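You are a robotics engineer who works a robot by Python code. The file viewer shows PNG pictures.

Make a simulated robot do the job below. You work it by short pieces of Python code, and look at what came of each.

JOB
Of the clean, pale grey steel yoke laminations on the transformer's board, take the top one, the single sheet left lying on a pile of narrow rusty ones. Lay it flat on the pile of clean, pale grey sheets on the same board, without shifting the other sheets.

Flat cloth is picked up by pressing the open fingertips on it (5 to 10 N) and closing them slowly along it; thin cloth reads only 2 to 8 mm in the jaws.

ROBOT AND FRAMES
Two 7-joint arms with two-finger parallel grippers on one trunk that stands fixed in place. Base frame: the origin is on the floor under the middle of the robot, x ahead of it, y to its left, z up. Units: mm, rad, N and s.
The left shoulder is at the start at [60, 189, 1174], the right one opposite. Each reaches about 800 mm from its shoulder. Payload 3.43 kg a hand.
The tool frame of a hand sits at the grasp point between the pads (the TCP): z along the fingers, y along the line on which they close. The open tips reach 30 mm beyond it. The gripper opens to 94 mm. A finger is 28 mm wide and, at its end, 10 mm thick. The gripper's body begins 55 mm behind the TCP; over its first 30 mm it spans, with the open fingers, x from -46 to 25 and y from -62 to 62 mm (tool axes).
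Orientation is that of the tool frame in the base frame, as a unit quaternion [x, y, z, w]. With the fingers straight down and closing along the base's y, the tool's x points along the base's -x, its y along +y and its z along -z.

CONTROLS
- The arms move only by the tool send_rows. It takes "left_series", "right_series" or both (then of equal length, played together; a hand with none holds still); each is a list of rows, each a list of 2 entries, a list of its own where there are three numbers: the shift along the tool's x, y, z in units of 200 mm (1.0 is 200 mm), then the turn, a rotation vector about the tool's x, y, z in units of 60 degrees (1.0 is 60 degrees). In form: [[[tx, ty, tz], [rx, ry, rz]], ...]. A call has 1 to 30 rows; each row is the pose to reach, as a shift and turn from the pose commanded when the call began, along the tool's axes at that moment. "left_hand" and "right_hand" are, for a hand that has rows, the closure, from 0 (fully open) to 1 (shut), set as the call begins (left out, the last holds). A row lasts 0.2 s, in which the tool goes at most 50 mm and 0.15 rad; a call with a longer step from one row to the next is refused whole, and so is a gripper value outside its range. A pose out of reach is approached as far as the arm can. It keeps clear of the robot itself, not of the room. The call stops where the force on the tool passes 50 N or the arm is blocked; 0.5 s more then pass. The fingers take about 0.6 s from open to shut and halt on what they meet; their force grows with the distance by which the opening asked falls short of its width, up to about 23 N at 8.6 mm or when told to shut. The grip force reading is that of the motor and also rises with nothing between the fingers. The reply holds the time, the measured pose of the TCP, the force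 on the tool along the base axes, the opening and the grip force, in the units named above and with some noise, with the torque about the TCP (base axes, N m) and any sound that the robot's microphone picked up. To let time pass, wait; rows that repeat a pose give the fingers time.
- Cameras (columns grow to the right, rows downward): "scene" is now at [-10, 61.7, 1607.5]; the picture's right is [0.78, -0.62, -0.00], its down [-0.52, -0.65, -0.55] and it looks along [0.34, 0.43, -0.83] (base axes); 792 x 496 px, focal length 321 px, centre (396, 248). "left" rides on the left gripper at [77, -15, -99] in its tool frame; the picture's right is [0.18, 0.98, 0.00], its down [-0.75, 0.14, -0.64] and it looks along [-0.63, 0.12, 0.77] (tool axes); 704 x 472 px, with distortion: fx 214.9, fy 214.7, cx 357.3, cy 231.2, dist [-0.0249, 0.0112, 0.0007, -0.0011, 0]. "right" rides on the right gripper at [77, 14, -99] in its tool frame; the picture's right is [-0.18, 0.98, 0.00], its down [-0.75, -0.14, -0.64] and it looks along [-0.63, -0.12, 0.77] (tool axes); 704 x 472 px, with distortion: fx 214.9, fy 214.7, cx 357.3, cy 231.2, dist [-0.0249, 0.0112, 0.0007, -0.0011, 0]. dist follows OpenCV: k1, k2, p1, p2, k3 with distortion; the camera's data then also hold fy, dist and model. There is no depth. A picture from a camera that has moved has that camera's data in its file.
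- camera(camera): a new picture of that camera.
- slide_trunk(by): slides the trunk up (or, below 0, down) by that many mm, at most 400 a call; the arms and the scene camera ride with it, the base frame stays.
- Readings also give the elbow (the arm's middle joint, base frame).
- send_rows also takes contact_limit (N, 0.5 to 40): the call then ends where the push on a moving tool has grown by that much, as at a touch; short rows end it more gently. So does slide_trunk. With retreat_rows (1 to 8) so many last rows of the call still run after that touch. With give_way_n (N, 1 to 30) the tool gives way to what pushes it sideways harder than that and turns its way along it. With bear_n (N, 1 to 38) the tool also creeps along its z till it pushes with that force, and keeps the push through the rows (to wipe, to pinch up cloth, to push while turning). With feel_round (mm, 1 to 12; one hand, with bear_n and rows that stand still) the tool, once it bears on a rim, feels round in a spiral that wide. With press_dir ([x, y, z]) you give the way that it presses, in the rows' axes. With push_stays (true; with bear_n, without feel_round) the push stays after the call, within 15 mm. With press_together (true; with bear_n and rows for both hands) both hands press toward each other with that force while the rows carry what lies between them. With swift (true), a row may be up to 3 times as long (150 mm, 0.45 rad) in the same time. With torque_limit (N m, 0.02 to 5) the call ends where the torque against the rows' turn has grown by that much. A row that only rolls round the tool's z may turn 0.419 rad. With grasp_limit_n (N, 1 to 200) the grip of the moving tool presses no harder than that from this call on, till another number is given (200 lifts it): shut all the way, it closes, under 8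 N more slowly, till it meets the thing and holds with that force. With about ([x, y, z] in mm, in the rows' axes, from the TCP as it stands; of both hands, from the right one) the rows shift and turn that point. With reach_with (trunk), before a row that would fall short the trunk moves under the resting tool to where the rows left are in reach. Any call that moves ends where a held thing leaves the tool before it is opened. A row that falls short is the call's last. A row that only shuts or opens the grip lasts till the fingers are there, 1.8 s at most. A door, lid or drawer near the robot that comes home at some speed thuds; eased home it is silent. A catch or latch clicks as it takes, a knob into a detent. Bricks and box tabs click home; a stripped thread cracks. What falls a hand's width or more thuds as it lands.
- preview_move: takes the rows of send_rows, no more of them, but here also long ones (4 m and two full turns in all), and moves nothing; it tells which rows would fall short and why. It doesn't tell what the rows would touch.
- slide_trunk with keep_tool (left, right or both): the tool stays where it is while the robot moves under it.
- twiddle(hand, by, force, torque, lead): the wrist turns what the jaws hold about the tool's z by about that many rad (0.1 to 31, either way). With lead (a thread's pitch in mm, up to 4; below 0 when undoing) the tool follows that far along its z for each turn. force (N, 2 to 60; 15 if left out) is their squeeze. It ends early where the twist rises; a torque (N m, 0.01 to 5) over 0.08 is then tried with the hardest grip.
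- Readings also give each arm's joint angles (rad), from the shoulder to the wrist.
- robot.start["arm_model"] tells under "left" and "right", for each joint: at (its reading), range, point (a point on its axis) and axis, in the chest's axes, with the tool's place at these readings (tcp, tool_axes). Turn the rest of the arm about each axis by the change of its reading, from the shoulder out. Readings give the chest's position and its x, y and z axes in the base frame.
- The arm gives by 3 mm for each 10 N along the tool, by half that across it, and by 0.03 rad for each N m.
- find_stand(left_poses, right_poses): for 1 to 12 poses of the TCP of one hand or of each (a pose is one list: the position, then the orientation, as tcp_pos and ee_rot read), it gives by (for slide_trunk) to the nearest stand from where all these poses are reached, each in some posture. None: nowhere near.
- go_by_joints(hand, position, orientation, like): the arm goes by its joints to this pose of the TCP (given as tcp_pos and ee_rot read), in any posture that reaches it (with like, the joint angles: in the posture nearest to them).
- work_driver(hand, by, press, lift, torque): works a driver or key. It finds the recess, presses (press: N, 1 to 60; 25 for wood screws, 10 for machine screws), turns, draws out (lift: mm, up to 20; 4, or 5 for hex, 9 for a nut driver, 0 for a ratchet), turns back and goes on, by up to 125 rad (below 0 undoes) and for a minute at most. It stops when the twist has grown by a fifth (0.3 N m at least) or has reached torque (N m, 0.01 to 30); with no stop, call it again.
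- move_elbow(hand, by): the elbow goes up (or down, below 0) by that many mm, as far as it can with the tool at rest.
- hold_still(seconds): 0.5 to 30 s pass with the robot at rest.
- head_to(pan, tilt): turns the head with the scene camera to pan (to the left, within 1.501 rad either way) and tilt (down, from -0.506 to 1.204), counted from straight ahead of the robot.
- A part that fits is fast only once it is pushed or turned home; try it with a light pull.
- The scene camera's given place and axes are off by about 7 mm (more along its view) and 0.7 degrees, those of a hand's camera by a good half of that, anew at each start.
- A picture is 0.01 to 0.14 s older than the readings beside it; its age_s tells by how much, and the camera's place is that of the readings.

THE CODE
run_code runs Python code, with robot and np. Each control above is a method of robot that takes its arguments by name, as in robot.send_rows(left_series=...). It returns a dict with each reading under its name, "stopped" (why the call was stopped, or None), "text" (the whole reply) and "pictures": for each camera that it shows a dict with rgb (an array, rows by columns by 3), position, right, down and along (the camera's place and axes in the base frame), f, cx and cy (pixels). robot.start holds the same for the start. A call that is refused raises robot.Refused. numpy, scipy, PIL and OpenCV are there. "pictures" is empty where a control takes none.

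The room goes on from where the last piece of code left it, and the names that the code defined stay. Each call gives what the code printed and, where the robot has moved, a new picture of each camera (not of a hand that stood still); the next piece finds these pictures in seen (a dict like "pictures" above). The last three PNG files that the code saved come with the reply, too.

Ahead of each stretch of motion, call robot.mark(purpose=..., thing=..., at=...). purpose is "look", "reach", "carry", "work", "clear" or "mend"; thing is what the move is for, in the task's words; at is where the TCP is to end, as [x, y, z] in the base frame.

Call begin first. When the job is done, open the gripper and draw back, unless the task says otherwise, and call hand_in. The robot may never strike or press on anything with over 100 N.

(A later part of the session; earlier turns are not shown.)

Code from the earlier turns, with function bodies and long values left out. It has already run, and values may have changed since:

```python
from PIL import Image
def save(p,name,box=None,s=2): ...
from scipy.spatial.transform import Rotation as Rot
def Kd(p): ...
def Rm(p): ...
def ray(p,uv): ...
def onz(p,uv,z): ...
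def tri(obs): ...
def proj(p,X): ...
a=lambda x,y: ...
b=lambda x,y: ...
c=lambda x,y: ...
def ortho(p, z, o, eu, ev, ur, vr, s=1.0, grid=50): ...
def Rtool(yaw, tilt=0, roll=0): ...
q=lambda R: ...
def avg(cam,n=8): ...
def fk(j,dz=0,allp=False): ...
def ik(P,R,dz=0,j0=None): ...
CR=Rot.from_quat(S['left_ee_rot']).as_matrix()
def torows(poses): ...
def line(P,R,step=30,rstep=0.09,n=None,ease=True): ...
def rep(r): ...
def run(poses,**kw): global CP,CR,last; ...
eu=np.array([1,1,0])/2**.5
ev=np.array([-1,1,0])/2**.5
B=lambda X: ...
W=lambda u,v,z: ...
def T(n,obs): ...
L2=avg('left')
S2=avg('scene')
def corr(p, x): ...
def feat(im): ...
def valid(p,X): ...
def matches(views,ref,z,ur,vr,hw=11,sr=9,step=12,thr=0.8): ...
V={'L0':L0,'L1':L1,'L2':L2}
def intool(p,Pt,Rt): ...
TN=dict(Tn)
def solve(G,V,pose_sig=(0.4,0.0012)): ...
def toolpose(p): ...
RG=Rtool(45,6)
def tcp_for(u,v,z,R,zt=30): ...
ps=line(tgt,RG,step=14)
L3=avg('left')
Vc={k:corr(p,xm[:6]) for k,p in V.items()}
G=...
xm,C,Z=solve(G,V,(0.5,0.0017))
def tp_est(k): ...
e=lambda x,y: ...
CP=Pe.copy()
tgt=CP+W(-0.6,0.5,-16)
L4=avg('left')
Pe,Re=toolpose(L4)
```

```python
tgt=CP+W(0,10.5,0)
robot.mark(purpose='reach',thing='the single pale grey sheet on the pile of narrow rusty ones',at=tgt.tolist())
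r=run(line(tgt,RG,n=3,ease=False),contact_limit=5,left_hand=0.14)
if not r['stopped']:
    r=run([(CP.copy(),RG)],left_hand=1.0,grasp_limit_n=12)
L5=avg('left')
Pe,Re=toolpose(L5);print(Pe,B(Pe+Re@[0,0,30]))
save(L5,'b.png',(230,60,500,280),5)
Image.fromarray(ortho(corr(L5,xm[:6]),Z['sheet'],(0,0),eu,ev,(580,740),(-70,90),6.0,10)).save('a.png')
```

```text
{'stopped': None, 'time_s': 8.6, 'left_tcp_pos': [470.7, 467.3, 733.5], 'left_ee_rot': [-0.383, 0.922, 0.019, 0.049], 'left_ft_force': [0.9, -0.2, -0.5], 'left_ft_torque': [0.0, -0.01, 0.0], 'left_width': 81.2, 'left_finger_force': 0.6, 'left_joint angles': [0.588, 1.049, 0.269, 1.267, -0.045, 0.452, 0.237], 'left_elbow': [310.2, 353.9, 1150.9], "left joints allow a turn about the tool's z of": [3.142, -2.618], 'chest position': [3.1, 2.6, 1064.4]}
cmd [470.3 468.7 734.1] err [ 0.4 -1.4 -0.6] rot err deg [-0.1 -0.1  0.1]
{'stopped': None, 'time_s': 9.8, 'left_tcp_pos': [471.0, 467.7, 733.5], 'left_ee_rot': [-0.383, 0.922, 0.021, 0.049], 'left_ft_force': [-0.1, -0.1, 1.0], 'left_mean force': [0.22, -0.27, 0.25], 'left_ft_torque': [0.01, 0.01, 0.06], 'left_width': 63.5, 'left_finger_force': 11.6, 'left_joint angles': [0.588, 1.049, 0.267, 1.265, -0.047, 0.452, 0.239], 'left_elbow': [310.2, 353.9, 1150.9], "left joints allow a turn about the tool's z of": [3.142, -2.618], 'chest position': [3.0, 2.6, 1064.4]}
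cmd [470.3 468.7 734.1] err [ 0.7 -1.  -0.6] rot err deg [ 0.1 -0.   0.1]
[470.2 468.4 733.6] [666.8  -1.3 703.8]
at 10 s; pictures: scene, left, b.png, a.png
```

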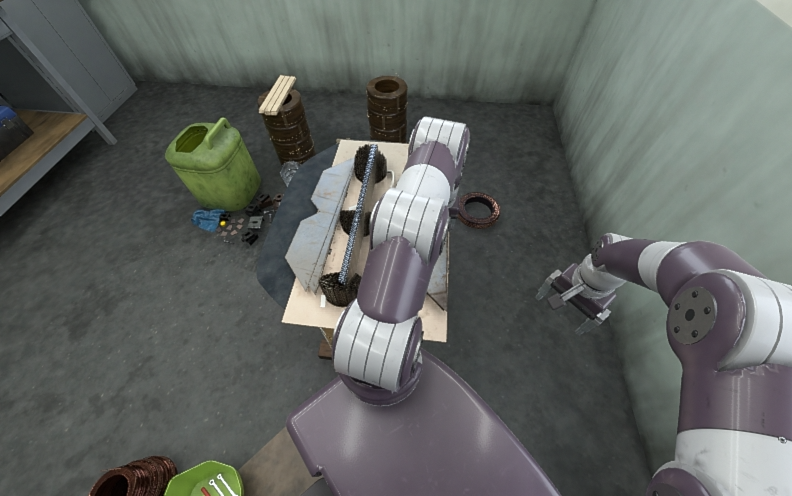

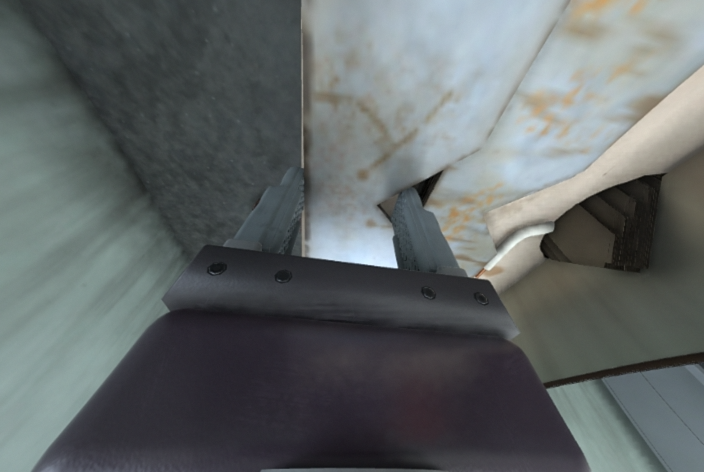

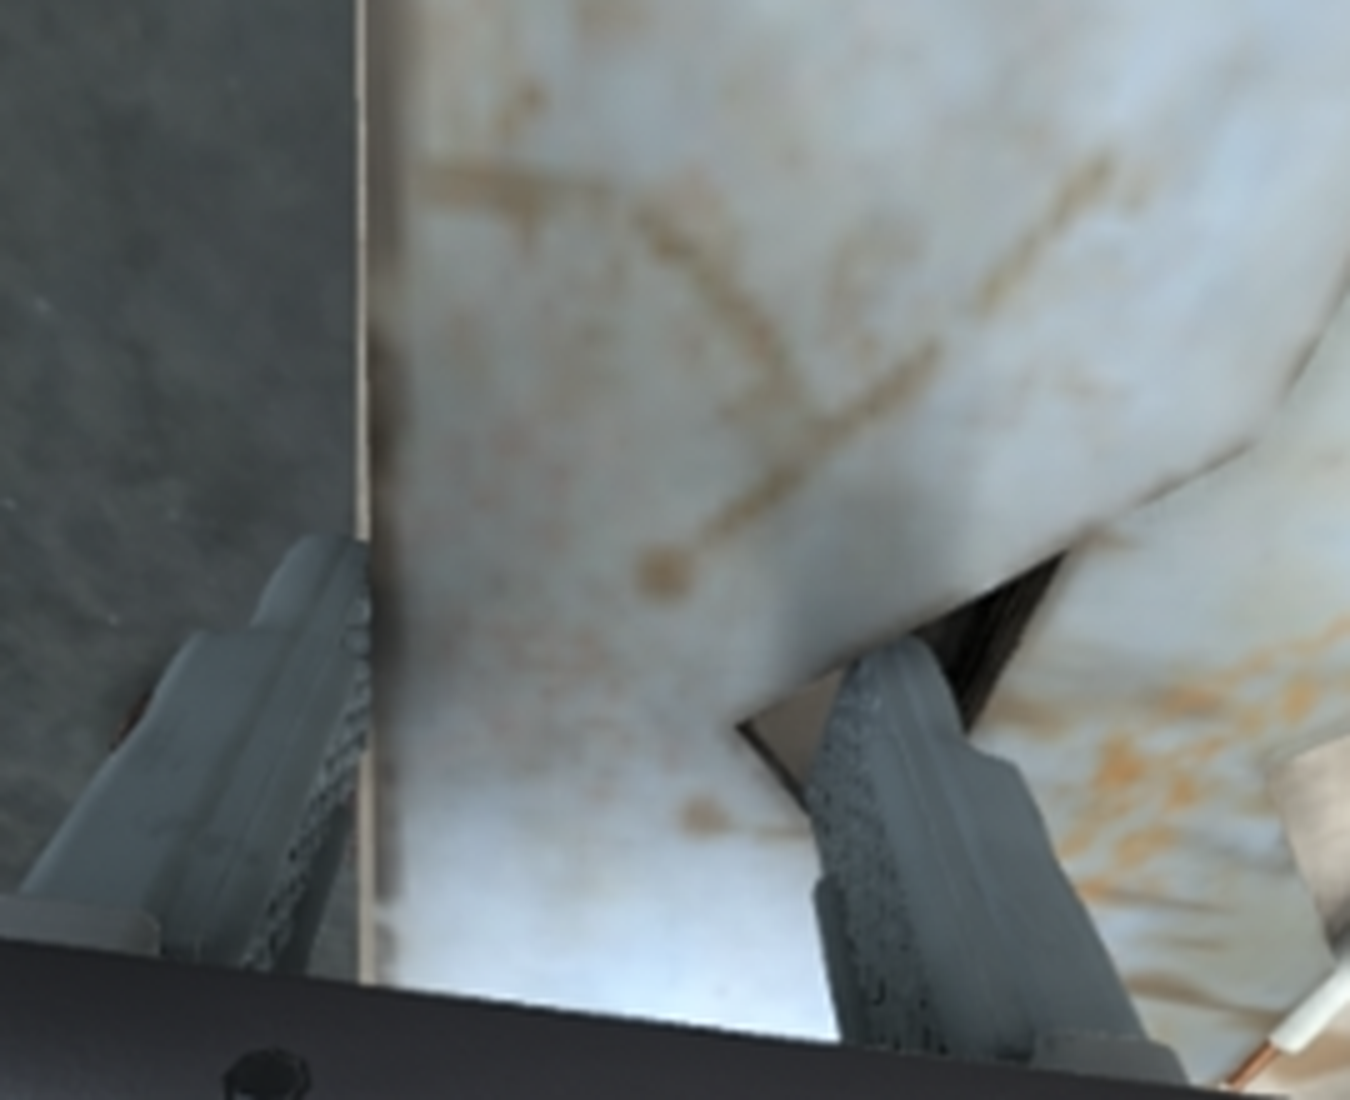

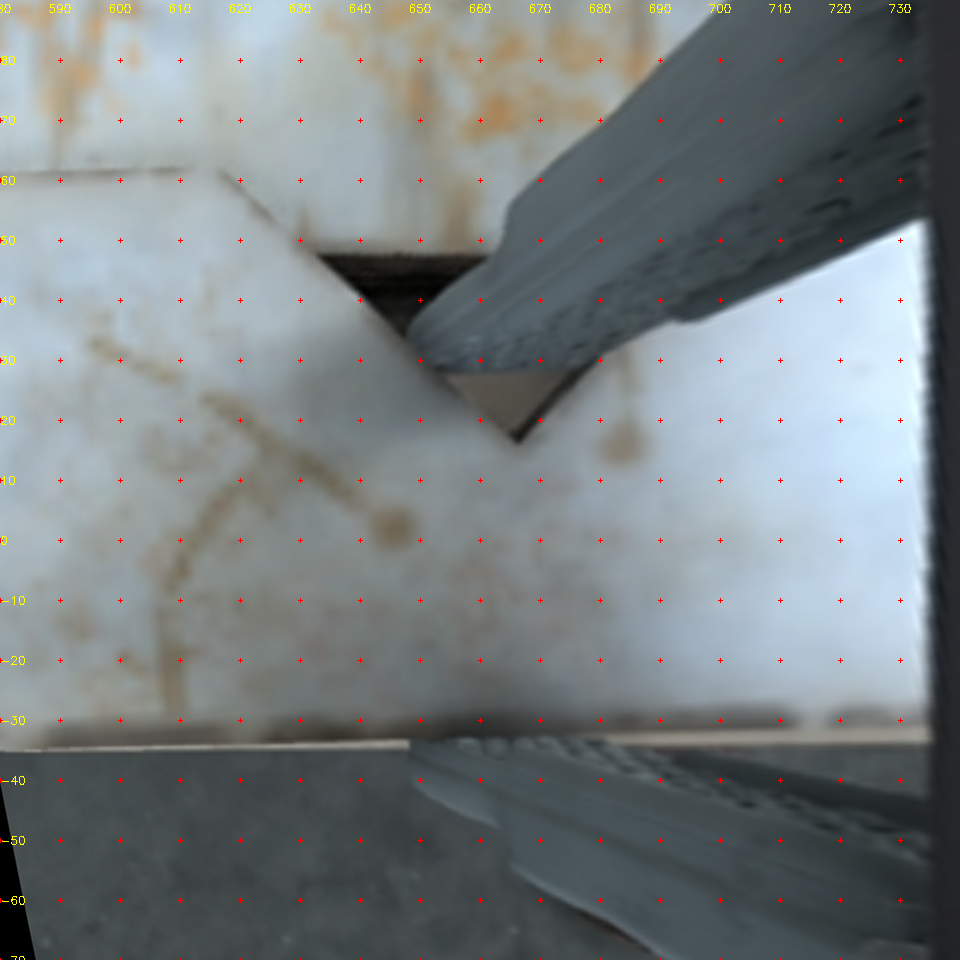

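```python
PG=CP.copy()
tgt=CP+W(0,0,45)
robot.mark(purpose='carry',thing='the single pale grey sheet',at=tgt.tolist())
r=run(line(tgt,RG,n=7))
L6=avg('left');S6=avg('scene')
Pe,Re=toolpose(L6);print(Pe,B(Pe+Re@[0,0,30]))
save(L6,'b.png',(230,60,500,280),5)
save(S6,'a.png',(260,110,510,360),4)
```

```text
{'stopped': None, 'time_s': 11.6, 'left_tcp_pos': [471.1, 467.6, 778.3], 'left_ee_rot': [-0.382, 0.923, 0.019, 0.05], 'left_ft_force': [0.7, 0.2, -2.8], 'left_ft_torque': [-0.04, 0.04, 0.0], 'left_width': 63.1, 'left_finger_force': 11.5, 'left_joint angles': [0.588, 0.935, 0.26, 1.333, -0.04, 0.508, 0.232], 'left_elbow': [298.4, 352.8, 1183.0], "left joints allow a turn about the tool's z of": [3.142, -2.618], 'chest position': [3.3, 2.8, 1064.3]}
cmd [470.3 468.7 779.1] err [ 0.8 -1.1 -0.8] rot err deg [-0.  -0.2 -0. ]
[471.9 468.  778.2] [667.7  -2.9 748.3]
at 12 s; pictures: scene, left, b.png, a.png
```

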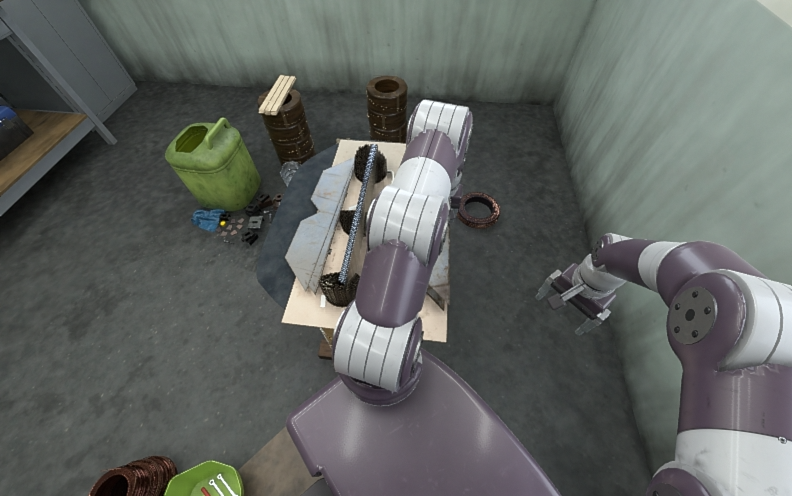

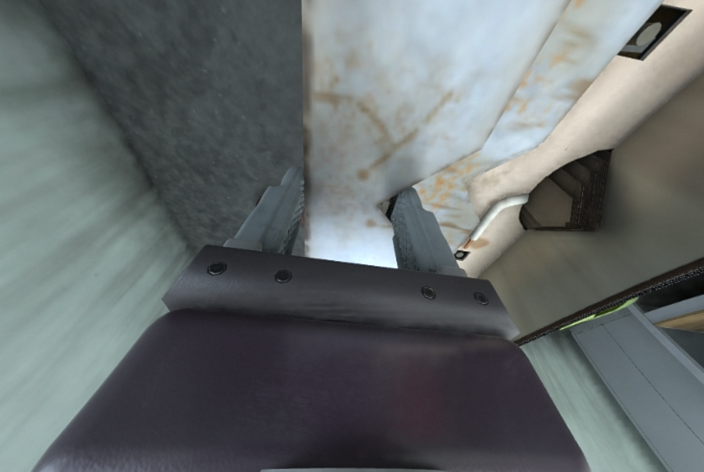

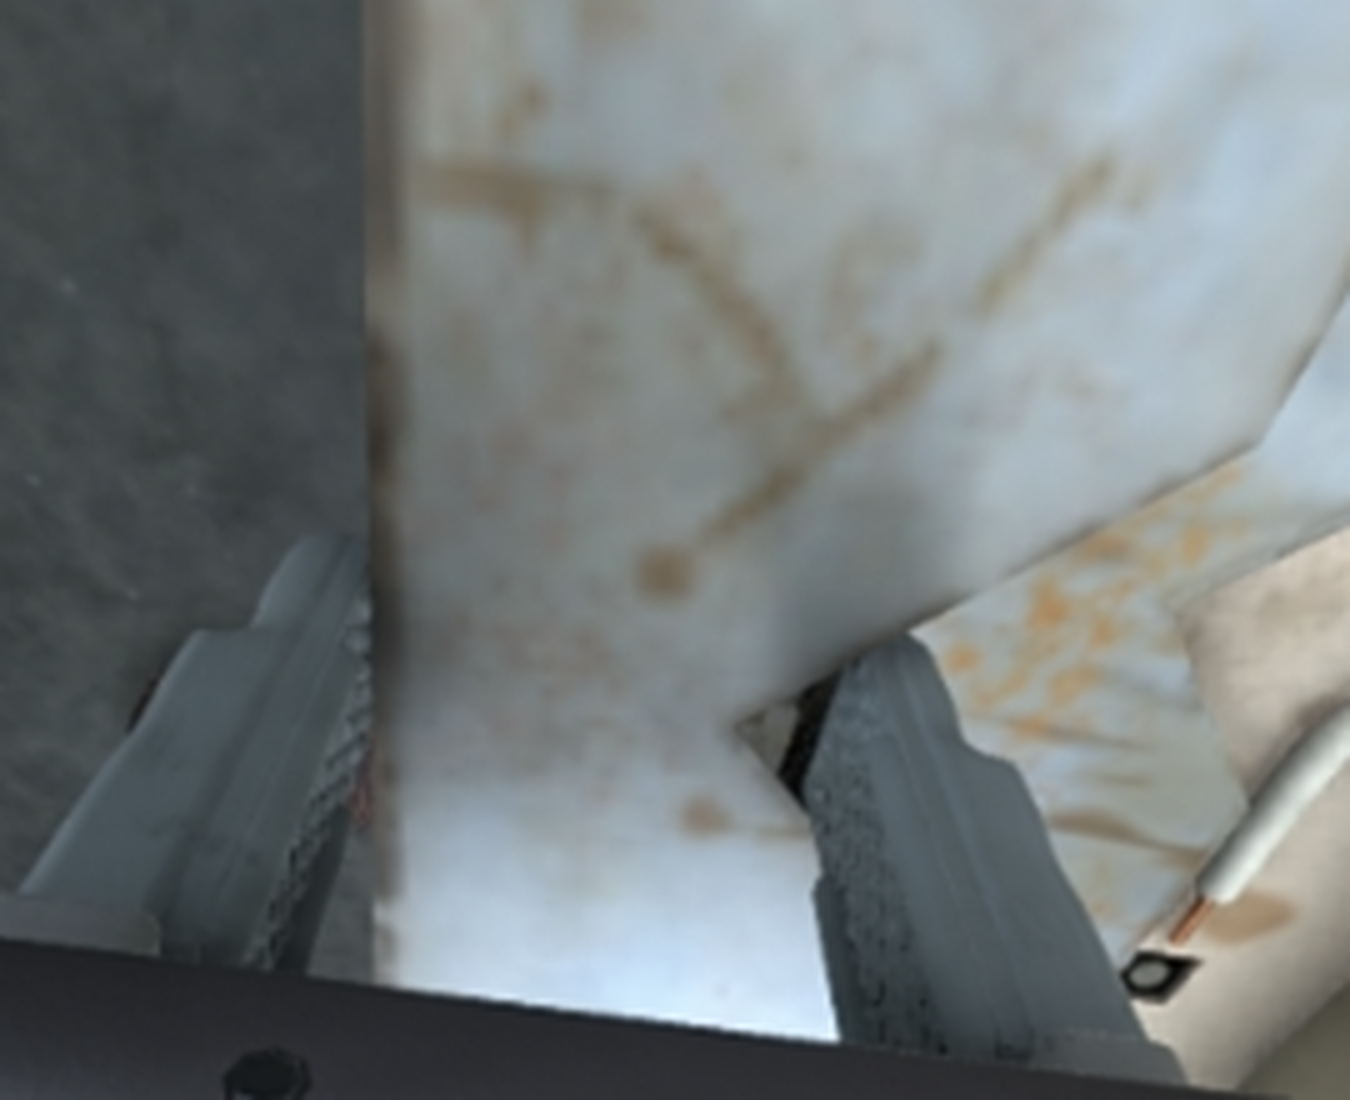

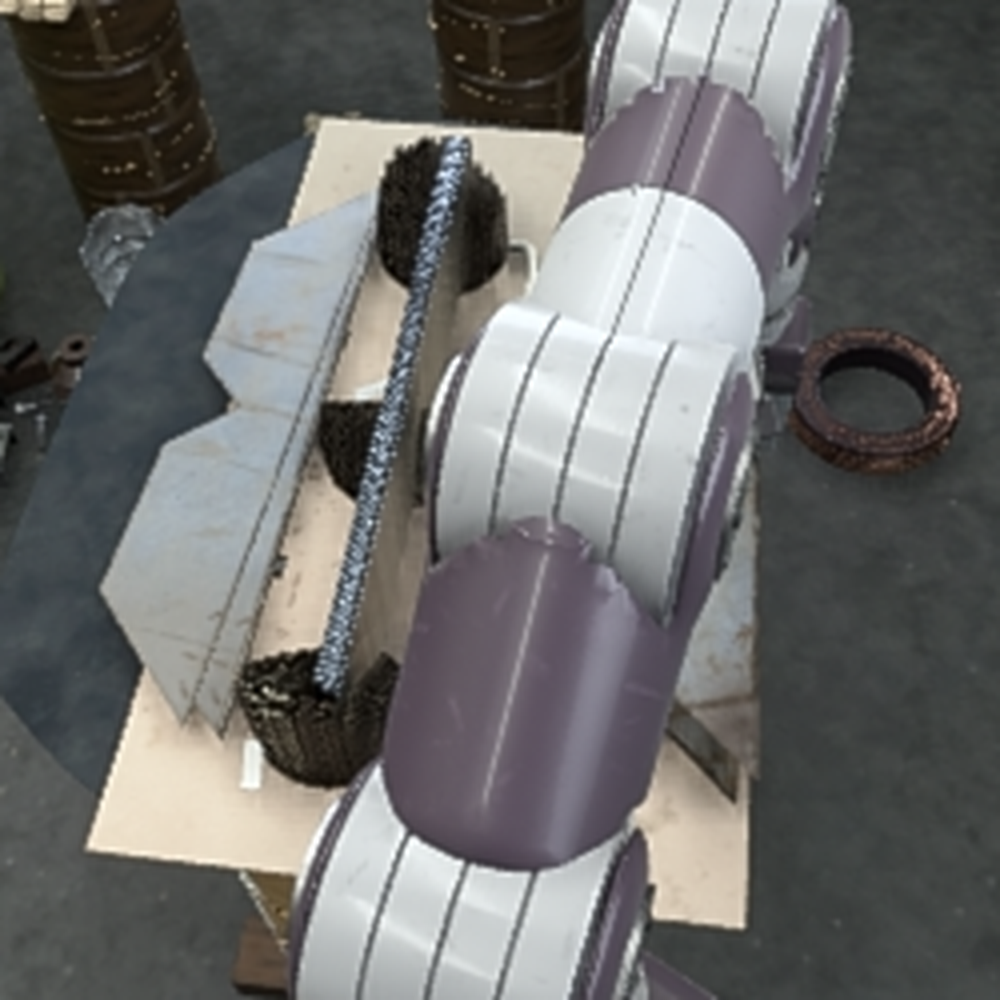

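```python
# sheet outline in the tool frame
c5=corr(L5,xm[:6]);P5,R5=toolpose(L5)
sh={n:R5.T@(onz(c5,uv,Z['sheet'])-P5) for n,uv in (('vertex',e(735,724)),('a',e(362,30)),('b',e(374,960)),('c1',e(1256,445)))}
print(sh)
d=RG@(sh['b']-sh['a']);print('sheet yaw',np.degrees(np.arctan2(d[1],d[0])))
ims=[ortho(C[k],782,(0,0),eu,ev,(380,1000),(170,320),2.2,20) for k in('L0','L1','L2')]+[ortho(S2,782,(0,0),eu,ev,(380,1000),(170,320),2.2,20)]
Image.fromarray(np.vstack(ims)).save('a.png')
from scipy.interpolate import BSpline
def curve(ctrl,R1,n):
    ctrl=np.array(ctrl);k=min(3,len(ctrl)-1);kn=np.r_[np.zeros(k),np.linspace(0,1,len(ctrl)-k+1),np.ones(k)]
    pts=BSpline(kn,ctrl,k)(np.linspace(0,1,500));s=np.r_[0,np.cumsum(np.linalg.norm(np.diff(pts,axis=0),axis=1))];s/=s[-1]
    ts=np.arange(1,n+1)/n;ts=ts*ts*(3-2*ts);rv=Rot.from_matrix(CR.T@R1).as_rotvec()
    return [(np.array([np.interp(t,s,pts[:,i]) for i in range(3)]),CR@Rot.from_rotvec(rv*t).as_matrix()) for t in ts]
u0,v0,z0=B(CP)
RT=Rtool(40.4,6)
carry=curve([CP,W(u0,v0,835),W(u0,60,866),W(u0,220,866),W(u0+2,360,866),W(u0+10,388,845),W(680,388,800)],RT,22)
for P,R in carry: print(B(P),round(ik(P,R,-110)[1],1))
print(robot.preview_move(left_series=torows(carry))['text'])
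```

```text
{'vertex': array([ 0.1, 17.3, 23.1]), 'a': array([ 67.1, -33.2,  16. ]), 'b': array([-61.4, -30. ,  29.5]), 'c1': array([49.1, 63.4, 18. ])}
sheet yaw 46.40641255278062
[664.   -1.1 782. ] 0.0
[664.   -0.7 790.2] 0.0
[664.    1.2 803.2] 0.0
[664.    6.8 819.7] 0.0
[664.   19.4 836.7] 0.0
[664.   40.1 849.5] 0.0
[664.   66.1 857.2] 0.0
[664.   95.1 861.7] 0.0
[664.  125.9 864.3] 0.0
[664.1 157.9 865.6] 0.0
[664.2 190.5 866. ] 0.0
[664.4 223.1 866. ] 0.0
[664.7 255.1 865.9] 0.0
[665.2 286.1 865.4] 0.0
[666.1 315.4 864. ] 0.0
[667.6 342.3 861. ] 0.0
[670.1 365.7 854.3] 0.0
[673.6 380.7 840.2] 2.0
[676.5 386.1 823.9] 2.6
[678.5 387.7 811. ] 2.4
[679.6 388.  802.9] 2.2
[680. 388. 800.] 2.1
every row is in reach
at 12 s; pictures: scene, a.png
```

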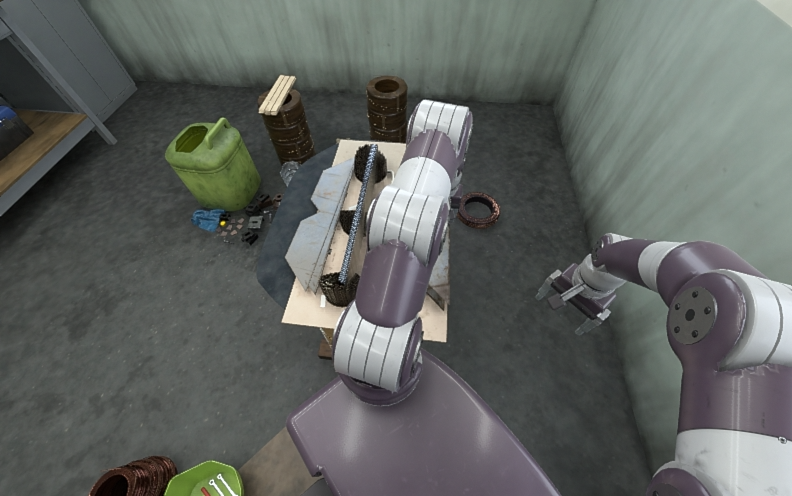

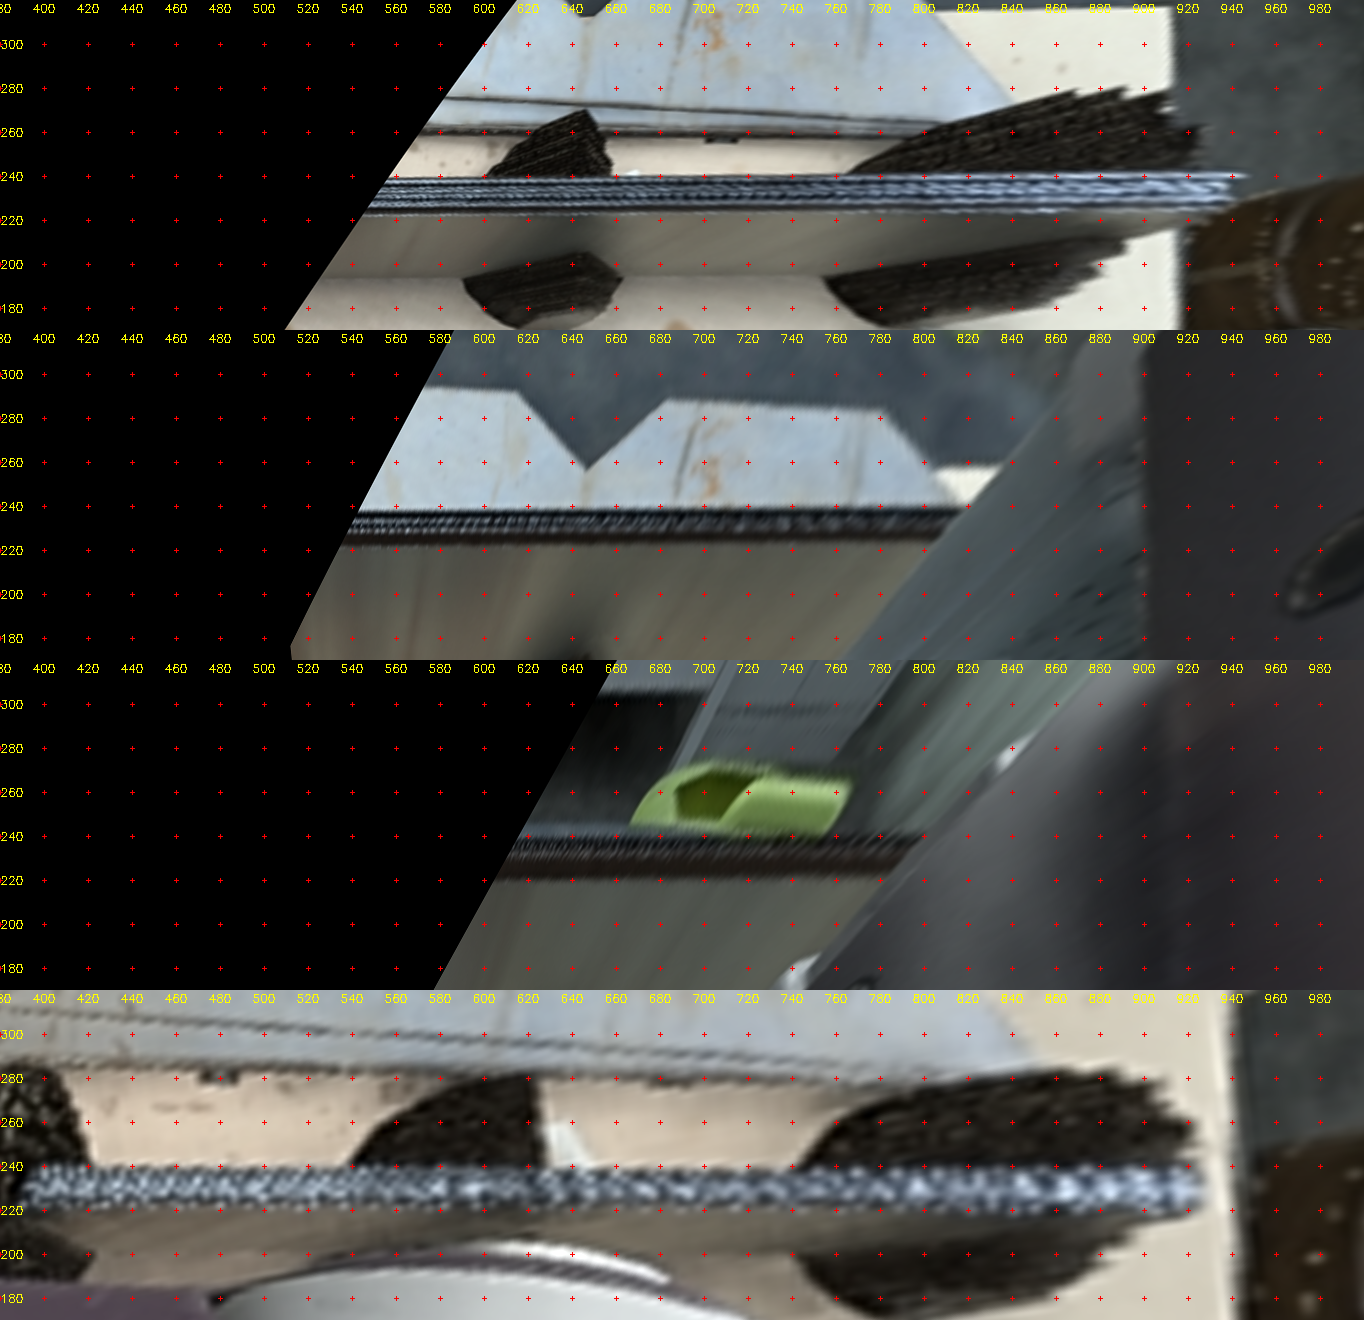

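```python
carry=curve([CP,W(u0,v0,832),W(u0,60,862),W(u0-4,220,862),W(u0-4,360,862),W(u0,385,842),W(670,385,800)],RT,22)
print(max(ik(P,R,-110)[1] for P,R in carry))
robot.mark(purpose='carry',thing='the single pale grey sheet, to the pile of clean pale grey sheets',at=carry[-1][0].tolist())
r=run(carry)
L7=avg('left');S7=avg('scene')
Pe,Re=toolpose(L7);print(Pe,B(Pe+Re@[0,0,30]))
save(L7,'b.png',(130,0,600,290),3)
save(S7,'a.png',(260,110,510,360),4)
Image.fromarray(ortho(corr(L7,xm[:6]),692,(0,0),eu,ev,(500,900),(240,460),3.5,20)).save('c.png')
```

```text
0.00443986548775114
{'stopped': None, 'time_s': 16.3, 'left_tcp_pos': [201.9, 744.9, 800.3], 'left_ee_rot': [-0.348, 0.936, 0.015, 0.049], 'left_ft_force': [-0.5, -0.1, -2.5], 'left_ft_torque': [-0.05, -0.03, -0.01], 'left_width': 63.1, 'left_finger_force': 11.0, 'left_joint angles': [1.346, 1.218, 0.072, 0.883, 0.084, 0.885, -0.686], 'left_elbow': [131.6, 492.1, 1129.4], "left joints allow a turn about the tool's z of": [2.269, -3.665], 'chest position': [1.1, 3.2, 1065.2]}
cmd [201.5 746.  800. ] err [ 0.4 -1.1  0.3] rot err deg [-0.3 -0.1  0.4]
[202.5 745.  800.7] [673.  383.3 770.8]
at 16 s; pictures: scene, left, b.png, a.png, c.png
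```

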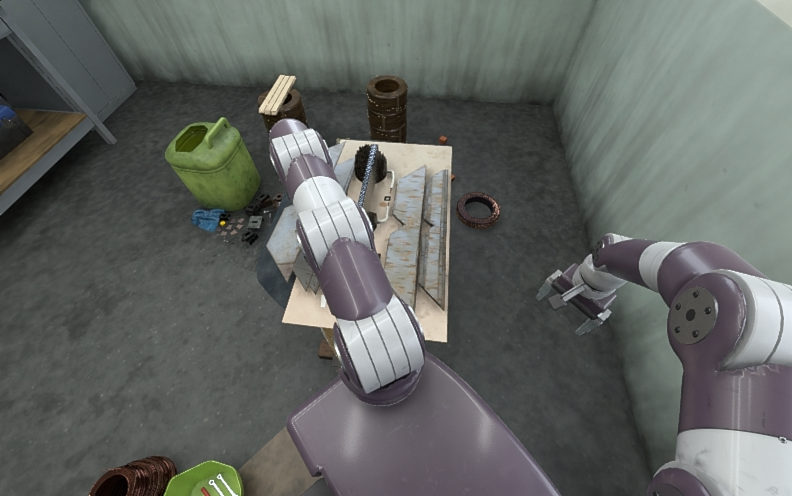

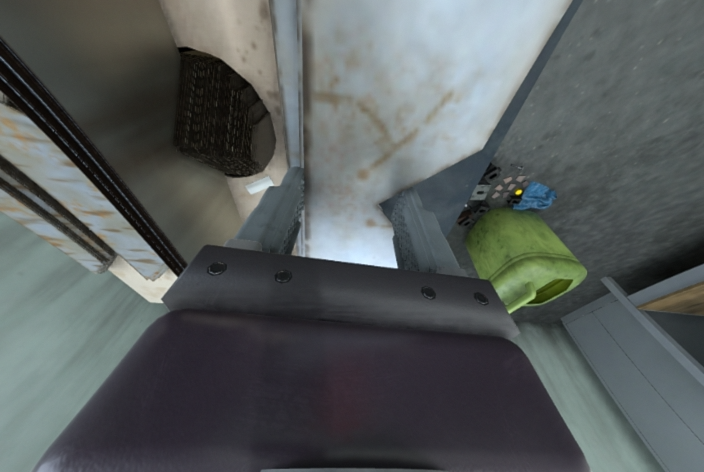

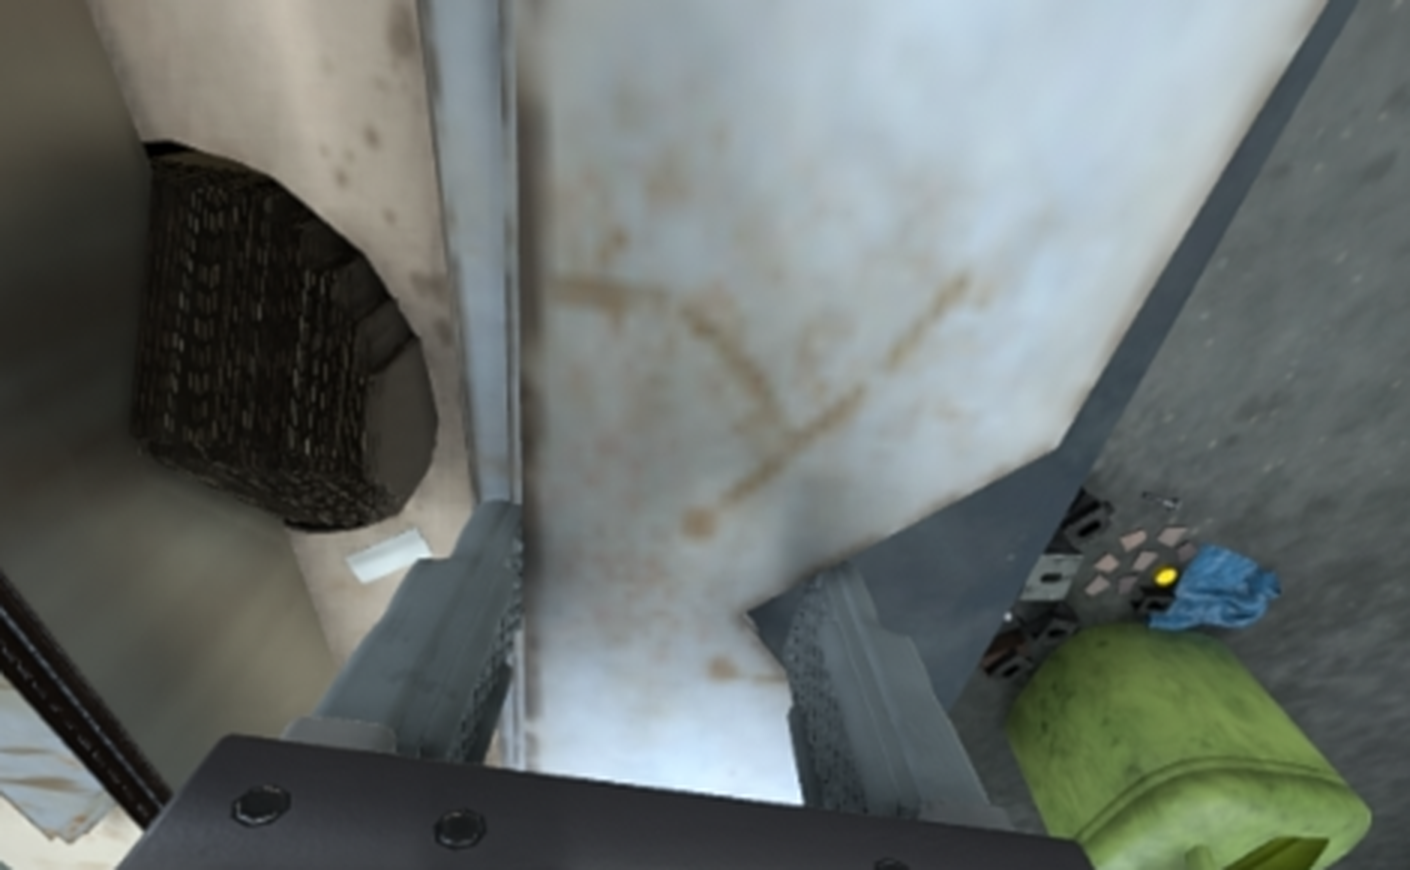

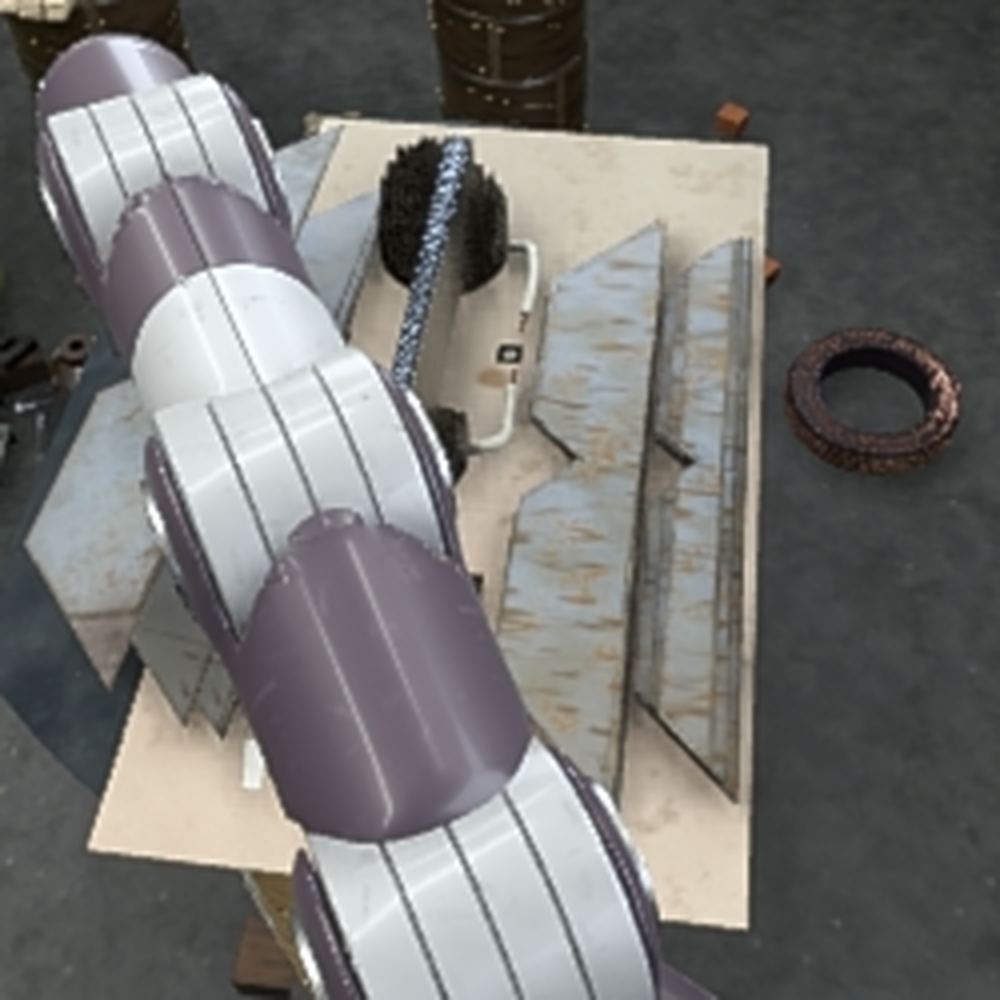

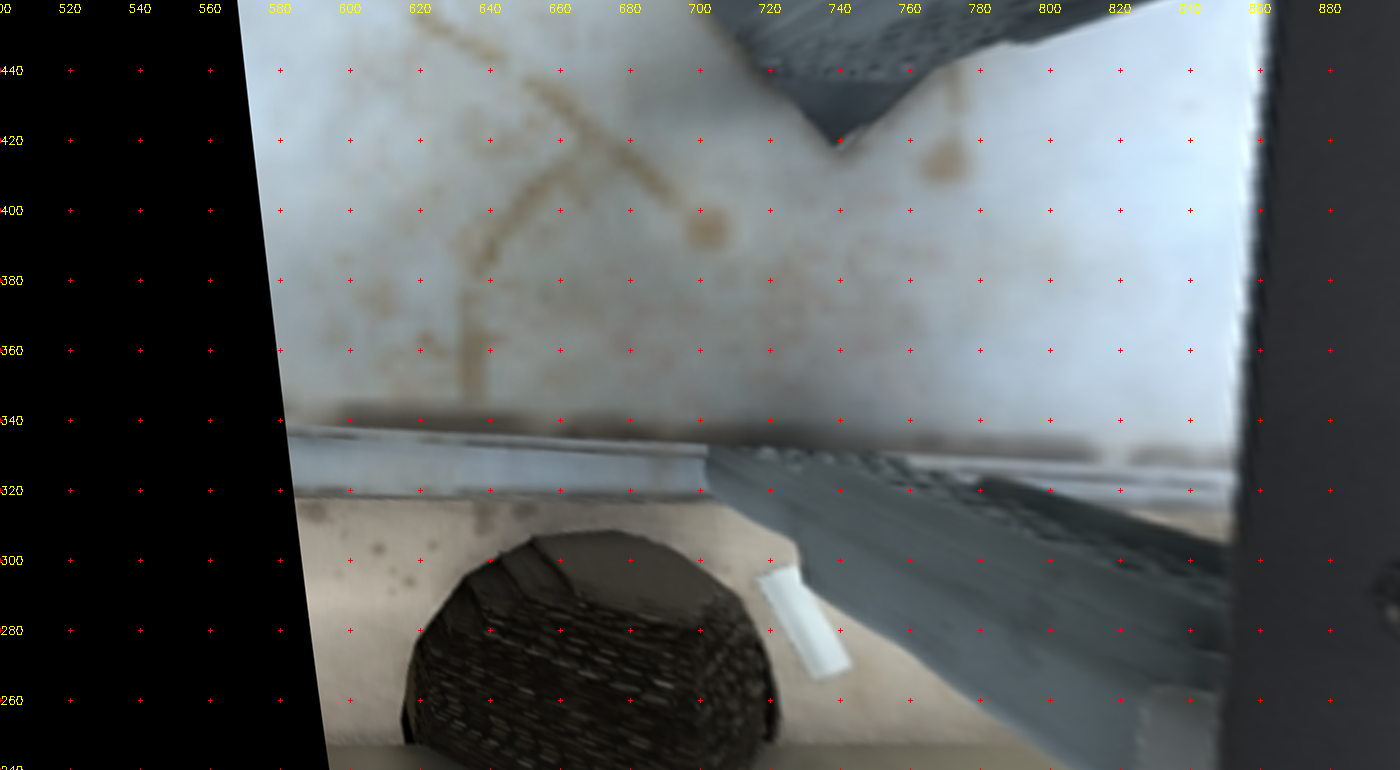

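```python
g=lambda x,y:(500+x/4-.375,y/4-.375);h=lambda x,y:(130+x/3-.33,y/3-.33)
c7=corr(L7,xm[:6])
for z in (690,692,694):
    print(z,'L0 edge',B(onz(C['L0'],g(265,20),z)),B(onz(C['L0'],g(257,400),z)),B(onz(C['L0'],g(251,700),z)),'c1',B(onz(C['L0'],g(633,295),z)),'vertex L1',B(onz(C['L1'],b(1181,483),z)))
    print('  L7 edge',B(onz(c7,h(501,20),z)),B(onz(c7,h(511,480),z)),B(onz(c7,h(515,740),z)))
CP=(np.array(r['left_tcp_pos'])+Pe)/2
PT=W(691.5,379.5,0)-RT@sh['vertex'];print(B(PT))
tgt=np.array([PT[0],PT[1],733.])
ps=curve([CP,CP*.6+tgt*.4+[0,0,0],tgt+[0,0,20],tgt],RT,7)
print(robot.preview_move(left_series=torows(ps+[(tgt-[0,0,20],RT)]))['text'],[round(ik(P,R,-110)[1],1) for P,R in ps])
robot.mark(purpose='carry',thing='the single pale grey sheet, onto the pile of clean pale grey sheets',at=tgt.tolist())
r=run(ps)
L8=avg('left');S8=avg('scene')
Pe,Re=toolpose(L8);print(Pe,B(Pe+Re@[0,0,30]))
save(L8,'b.png',(130,0,600,290),3)
save(S8,'a.png',(270,130,410,320),6)
```

```text
690 L0 edge [610.6 334.8 690. ] [713.  330.7 690. ] [838.8 323.7 690. ] c1 [746.3 425.7 690. ] vertex L1 [695.  382.7 690. ]
  L7 edge [584.8 335.5 690. ] [694.6 329.7 690. ] [831.8 321.5 690. ]
692 L0 edge [610.  333.5 692. ] [711.9 329.5 692. ] [836.8 322.5 692. ] c1 [745.  423.9 692. ] vertex L1 [693.9 379.9 692. ]
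  L7 edge [584.8 335.9 692. ] [693.5 330.2 692. ] [829.4 322.1 692. ]
694 L0 edge [609.5 332.2 694. ] [710.7 328.2 694. ] [834.9 321.3 694. ] c1 [743.6 422.1 694. ] vertex L1 [692.9 377.2 694. ]
  L7 edge [584.8 336.3 694. ] [692.4 330.7 694. ] [826.9 322.7 694. ]
[687.8 362.4  23. ]
every row is in reach [np.float64(0.0), np.float64(0.0), np.float64(0.0), np.float64(0.0), np.float64(0.0), np.float64(0.0), np.float64(0.0)]
{'stopped': None, 'time_s': 18.0, 'left_tcp_pos': [228.8, 743.6, 732.1], 'left_ee_rot': [-0.348, 0.936, 0.015, 0.049], 'left_ft_force': [1.0, -0.4, -3.3], 'left_ft_torque': [0.0, -0.03, -0.01], 'left_width': 63.1, 'left_finger_force': 11.0, 'left_joint angles': [1.297, 1.436, 0.042, 0.71, 0.08, 0.867, -0.635], 'left_elbow': [145.2, 494.4, 1065.8], "left joints allow a turn about the tool's z of": [2.269, -3.491], 'chest position': [1.2, 3.3, 1065.1]}
cmd [230.1 742.6 733. ] err [-1.3  1.  -0.9] rot err deg [-0.3 -0.1  0.4]
[229.5 742.8 731.9] [690.6 362.7 702.1]
at 18 s; pictures: scene, left, b.png, a.png
```

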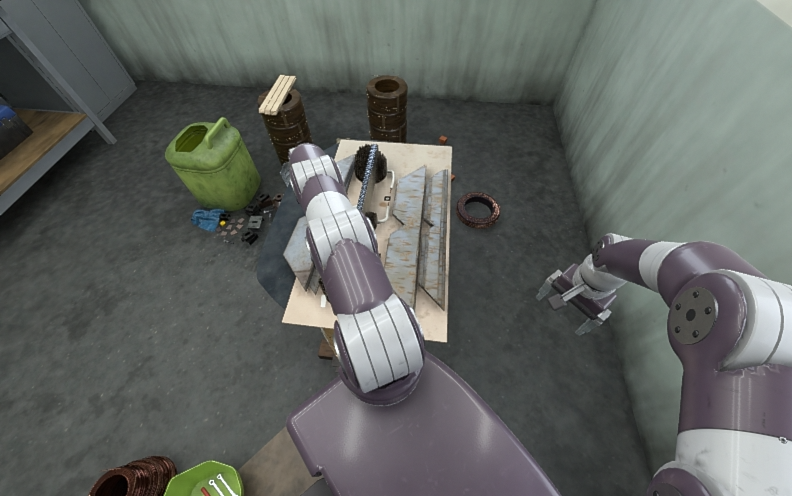

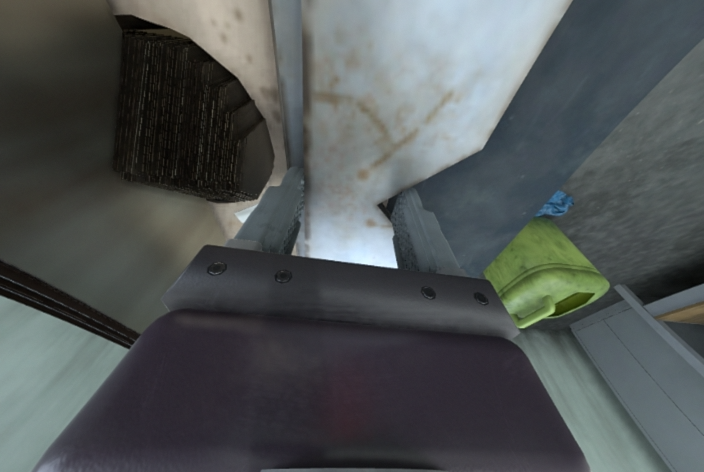

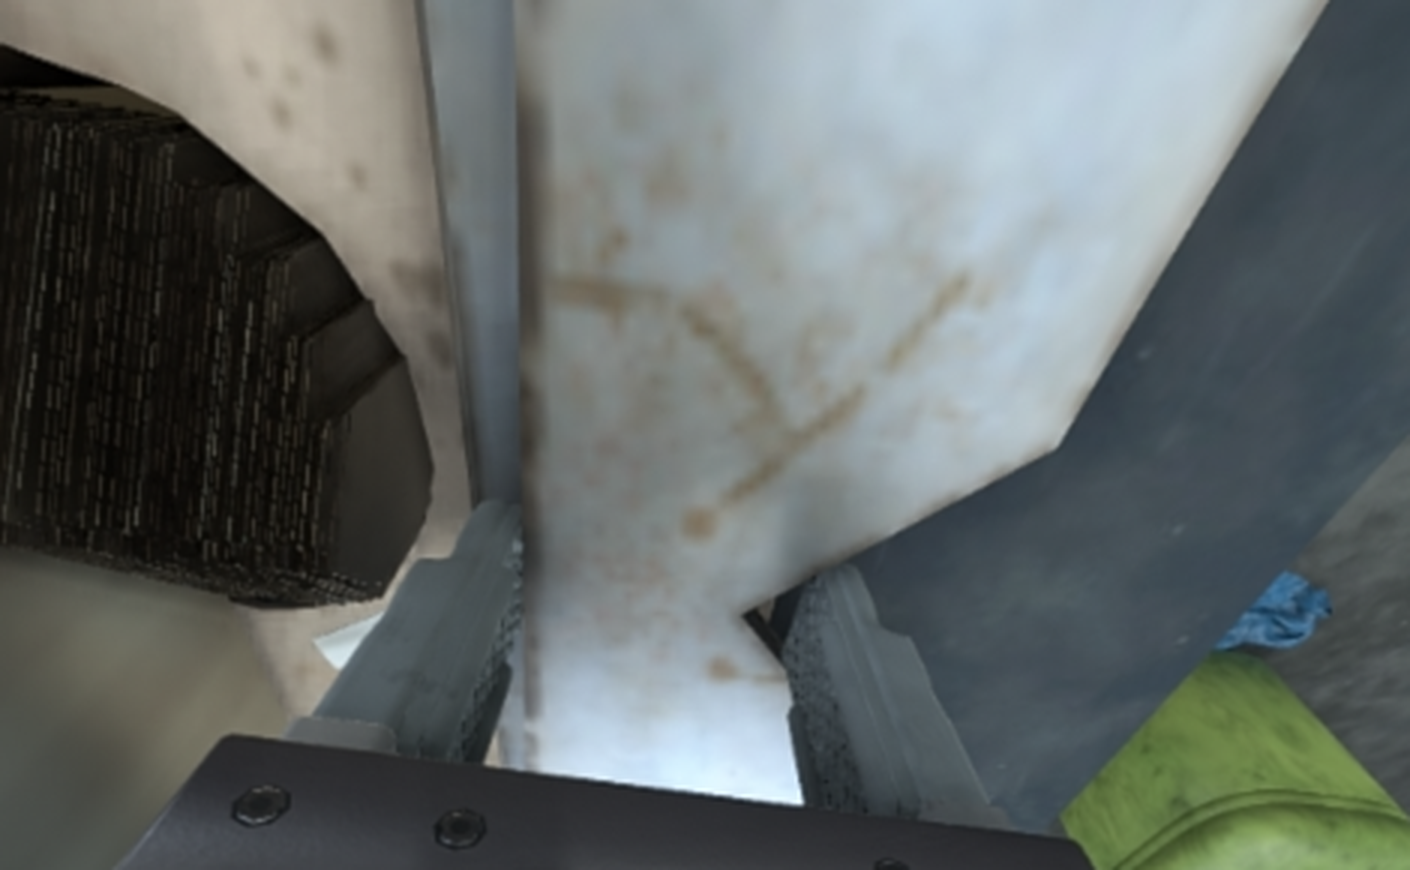

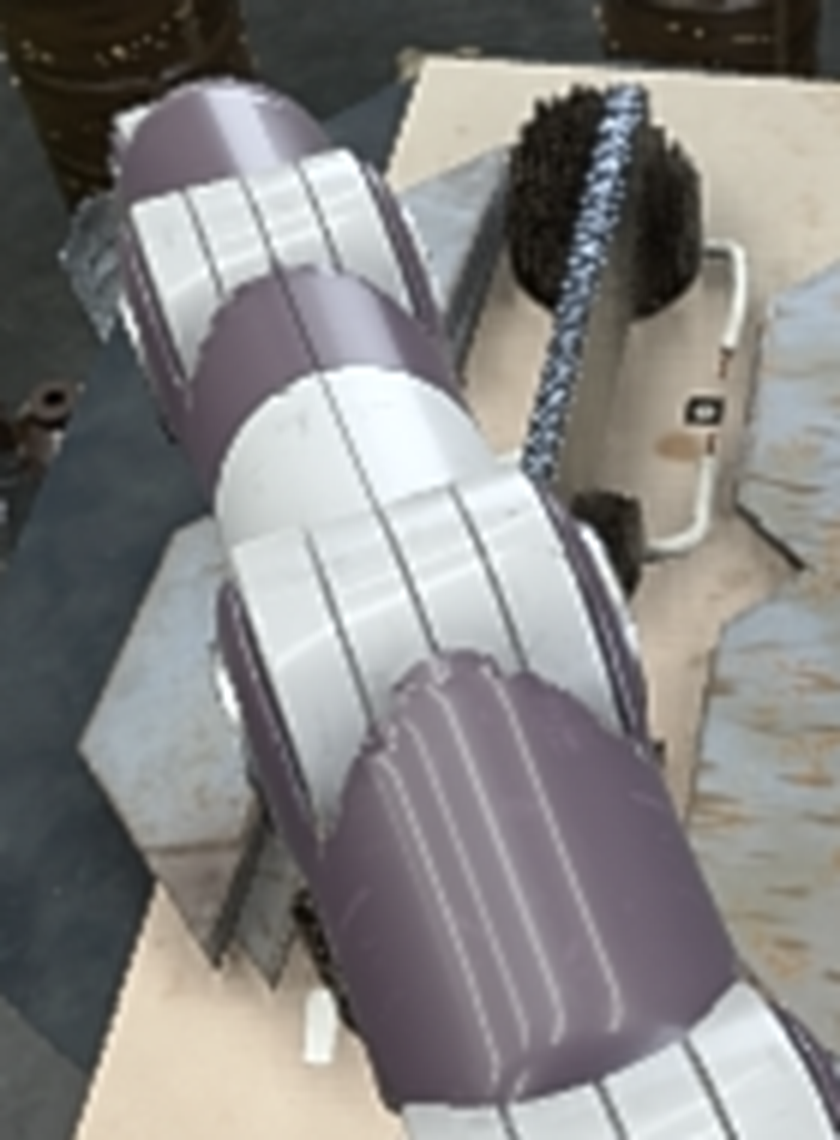

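```python
tgt=CP+W(1.5,-0.5,-16)
robot.mark(purpose='carry',thing='the single pale grey sheet, onto the pile of clean pale grey sheets',at=tgt.tolist())
ps=[(CP+W(1.5*min(1,d/7),-0.5*min(1,d/7),-d),RT) for d in (3.5,6.5,8.5,10,11.5,13,14.5,16)]
r=run(ps,contact_limit=2)
L9=avg('left');S9=avg('scene')
Pe,Re=toolpose(L9);print(Pe,B(Pe+Re@[0,0,30]))
save(L9,'b.png',(230,60,500,280),5)
save(S9,'a.png',(270,130,410,320),6)
```

```text
time_s: 19.4
left_tcp_pos: [230.5, 742.5, 724.9]
left_ee_rot: [-0.348, 0.936, 0.015, 0.048]
left_ft_force: [0.2, 0.6, -2.2]
left_ft_torque: [0.0, -0.04, -0.02]
left_width: 63.1
left_finger_force: 11.1
left_joint angles: [1.295, 1.468, 0.033, 0.682, 0.079, 0.873, -0.632]
left_elbow: [146.5, 493.0, 1058.1]
right_tcp_pos: [459.6, 64.6, 839.1]
right_ee_rot: [0.001, 1.0, -0.001, -0.001]
right_ft_force: [-0.3, 0.2, -0.1]
right_ft_torque: [-0.03, -0.02, 0.01]
right_width: 94.1
right_finger_force: 0.1
right_joint angles: [-0.562, 0.777, 0.279, 1.367, 0.002, 0.719, 0.56]
right_elbow: [285.1, -46.3, 1227.0]
left joints allow a turn about the tool's z of: [2.269, -3.491]
trunk travel left (down, up): [-637.0, 353.0]
chest position: [1.1, 3.1, 1065.1]
chest axes: [[1.0, 0.0, -0.0016], [0.0, 1.0, -0.0028], [0.0016, 0.0028, 1.0]]
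head pan, tilt: [0.901, 0.981]
stopped in row 4 (left hand): the force on the tool changed by as much as was asked; the commanded pose now lies on the row's line, as far along as the tool got
{'stopped': "stopped in row 4 (left hand): the force on the tool changed by as much as was asked; the commanded pose now lies on the row's line, as far along as the tool got", 'time_s': 19.4, 'left_tcp_pos': [230.5, 742.5, 724.9], 'left_ee_rot': [-0.348, 0.936, 0.015, 0.048], 'left_ft_force': [0.2, 0.6, -2.2], 'left_ft_torque': [0.0, -0.04, -0.02], 'left_width': 63.1, 'left_finger_force': 11.1, 'left_joint angles': [1.295, 1.468, 0.033, 0.682, 0.079, 0.873, -0.632], 'left_elbow': [146.5, 493.0, 1058.1], "left joints allow a turn about the tool's z of": [2.269, -3.491], 'chest position': [1.1, 3.1, 1065.1]}
cmd [230.5 742.5 724.9] err [0. 0. 0.] rot err deg [0. 0. 0.]
[231.5 743.3 724.2] [692.3 361.6 694.3]
at 19 s; pictures: scene, left, b.png, a.png
```

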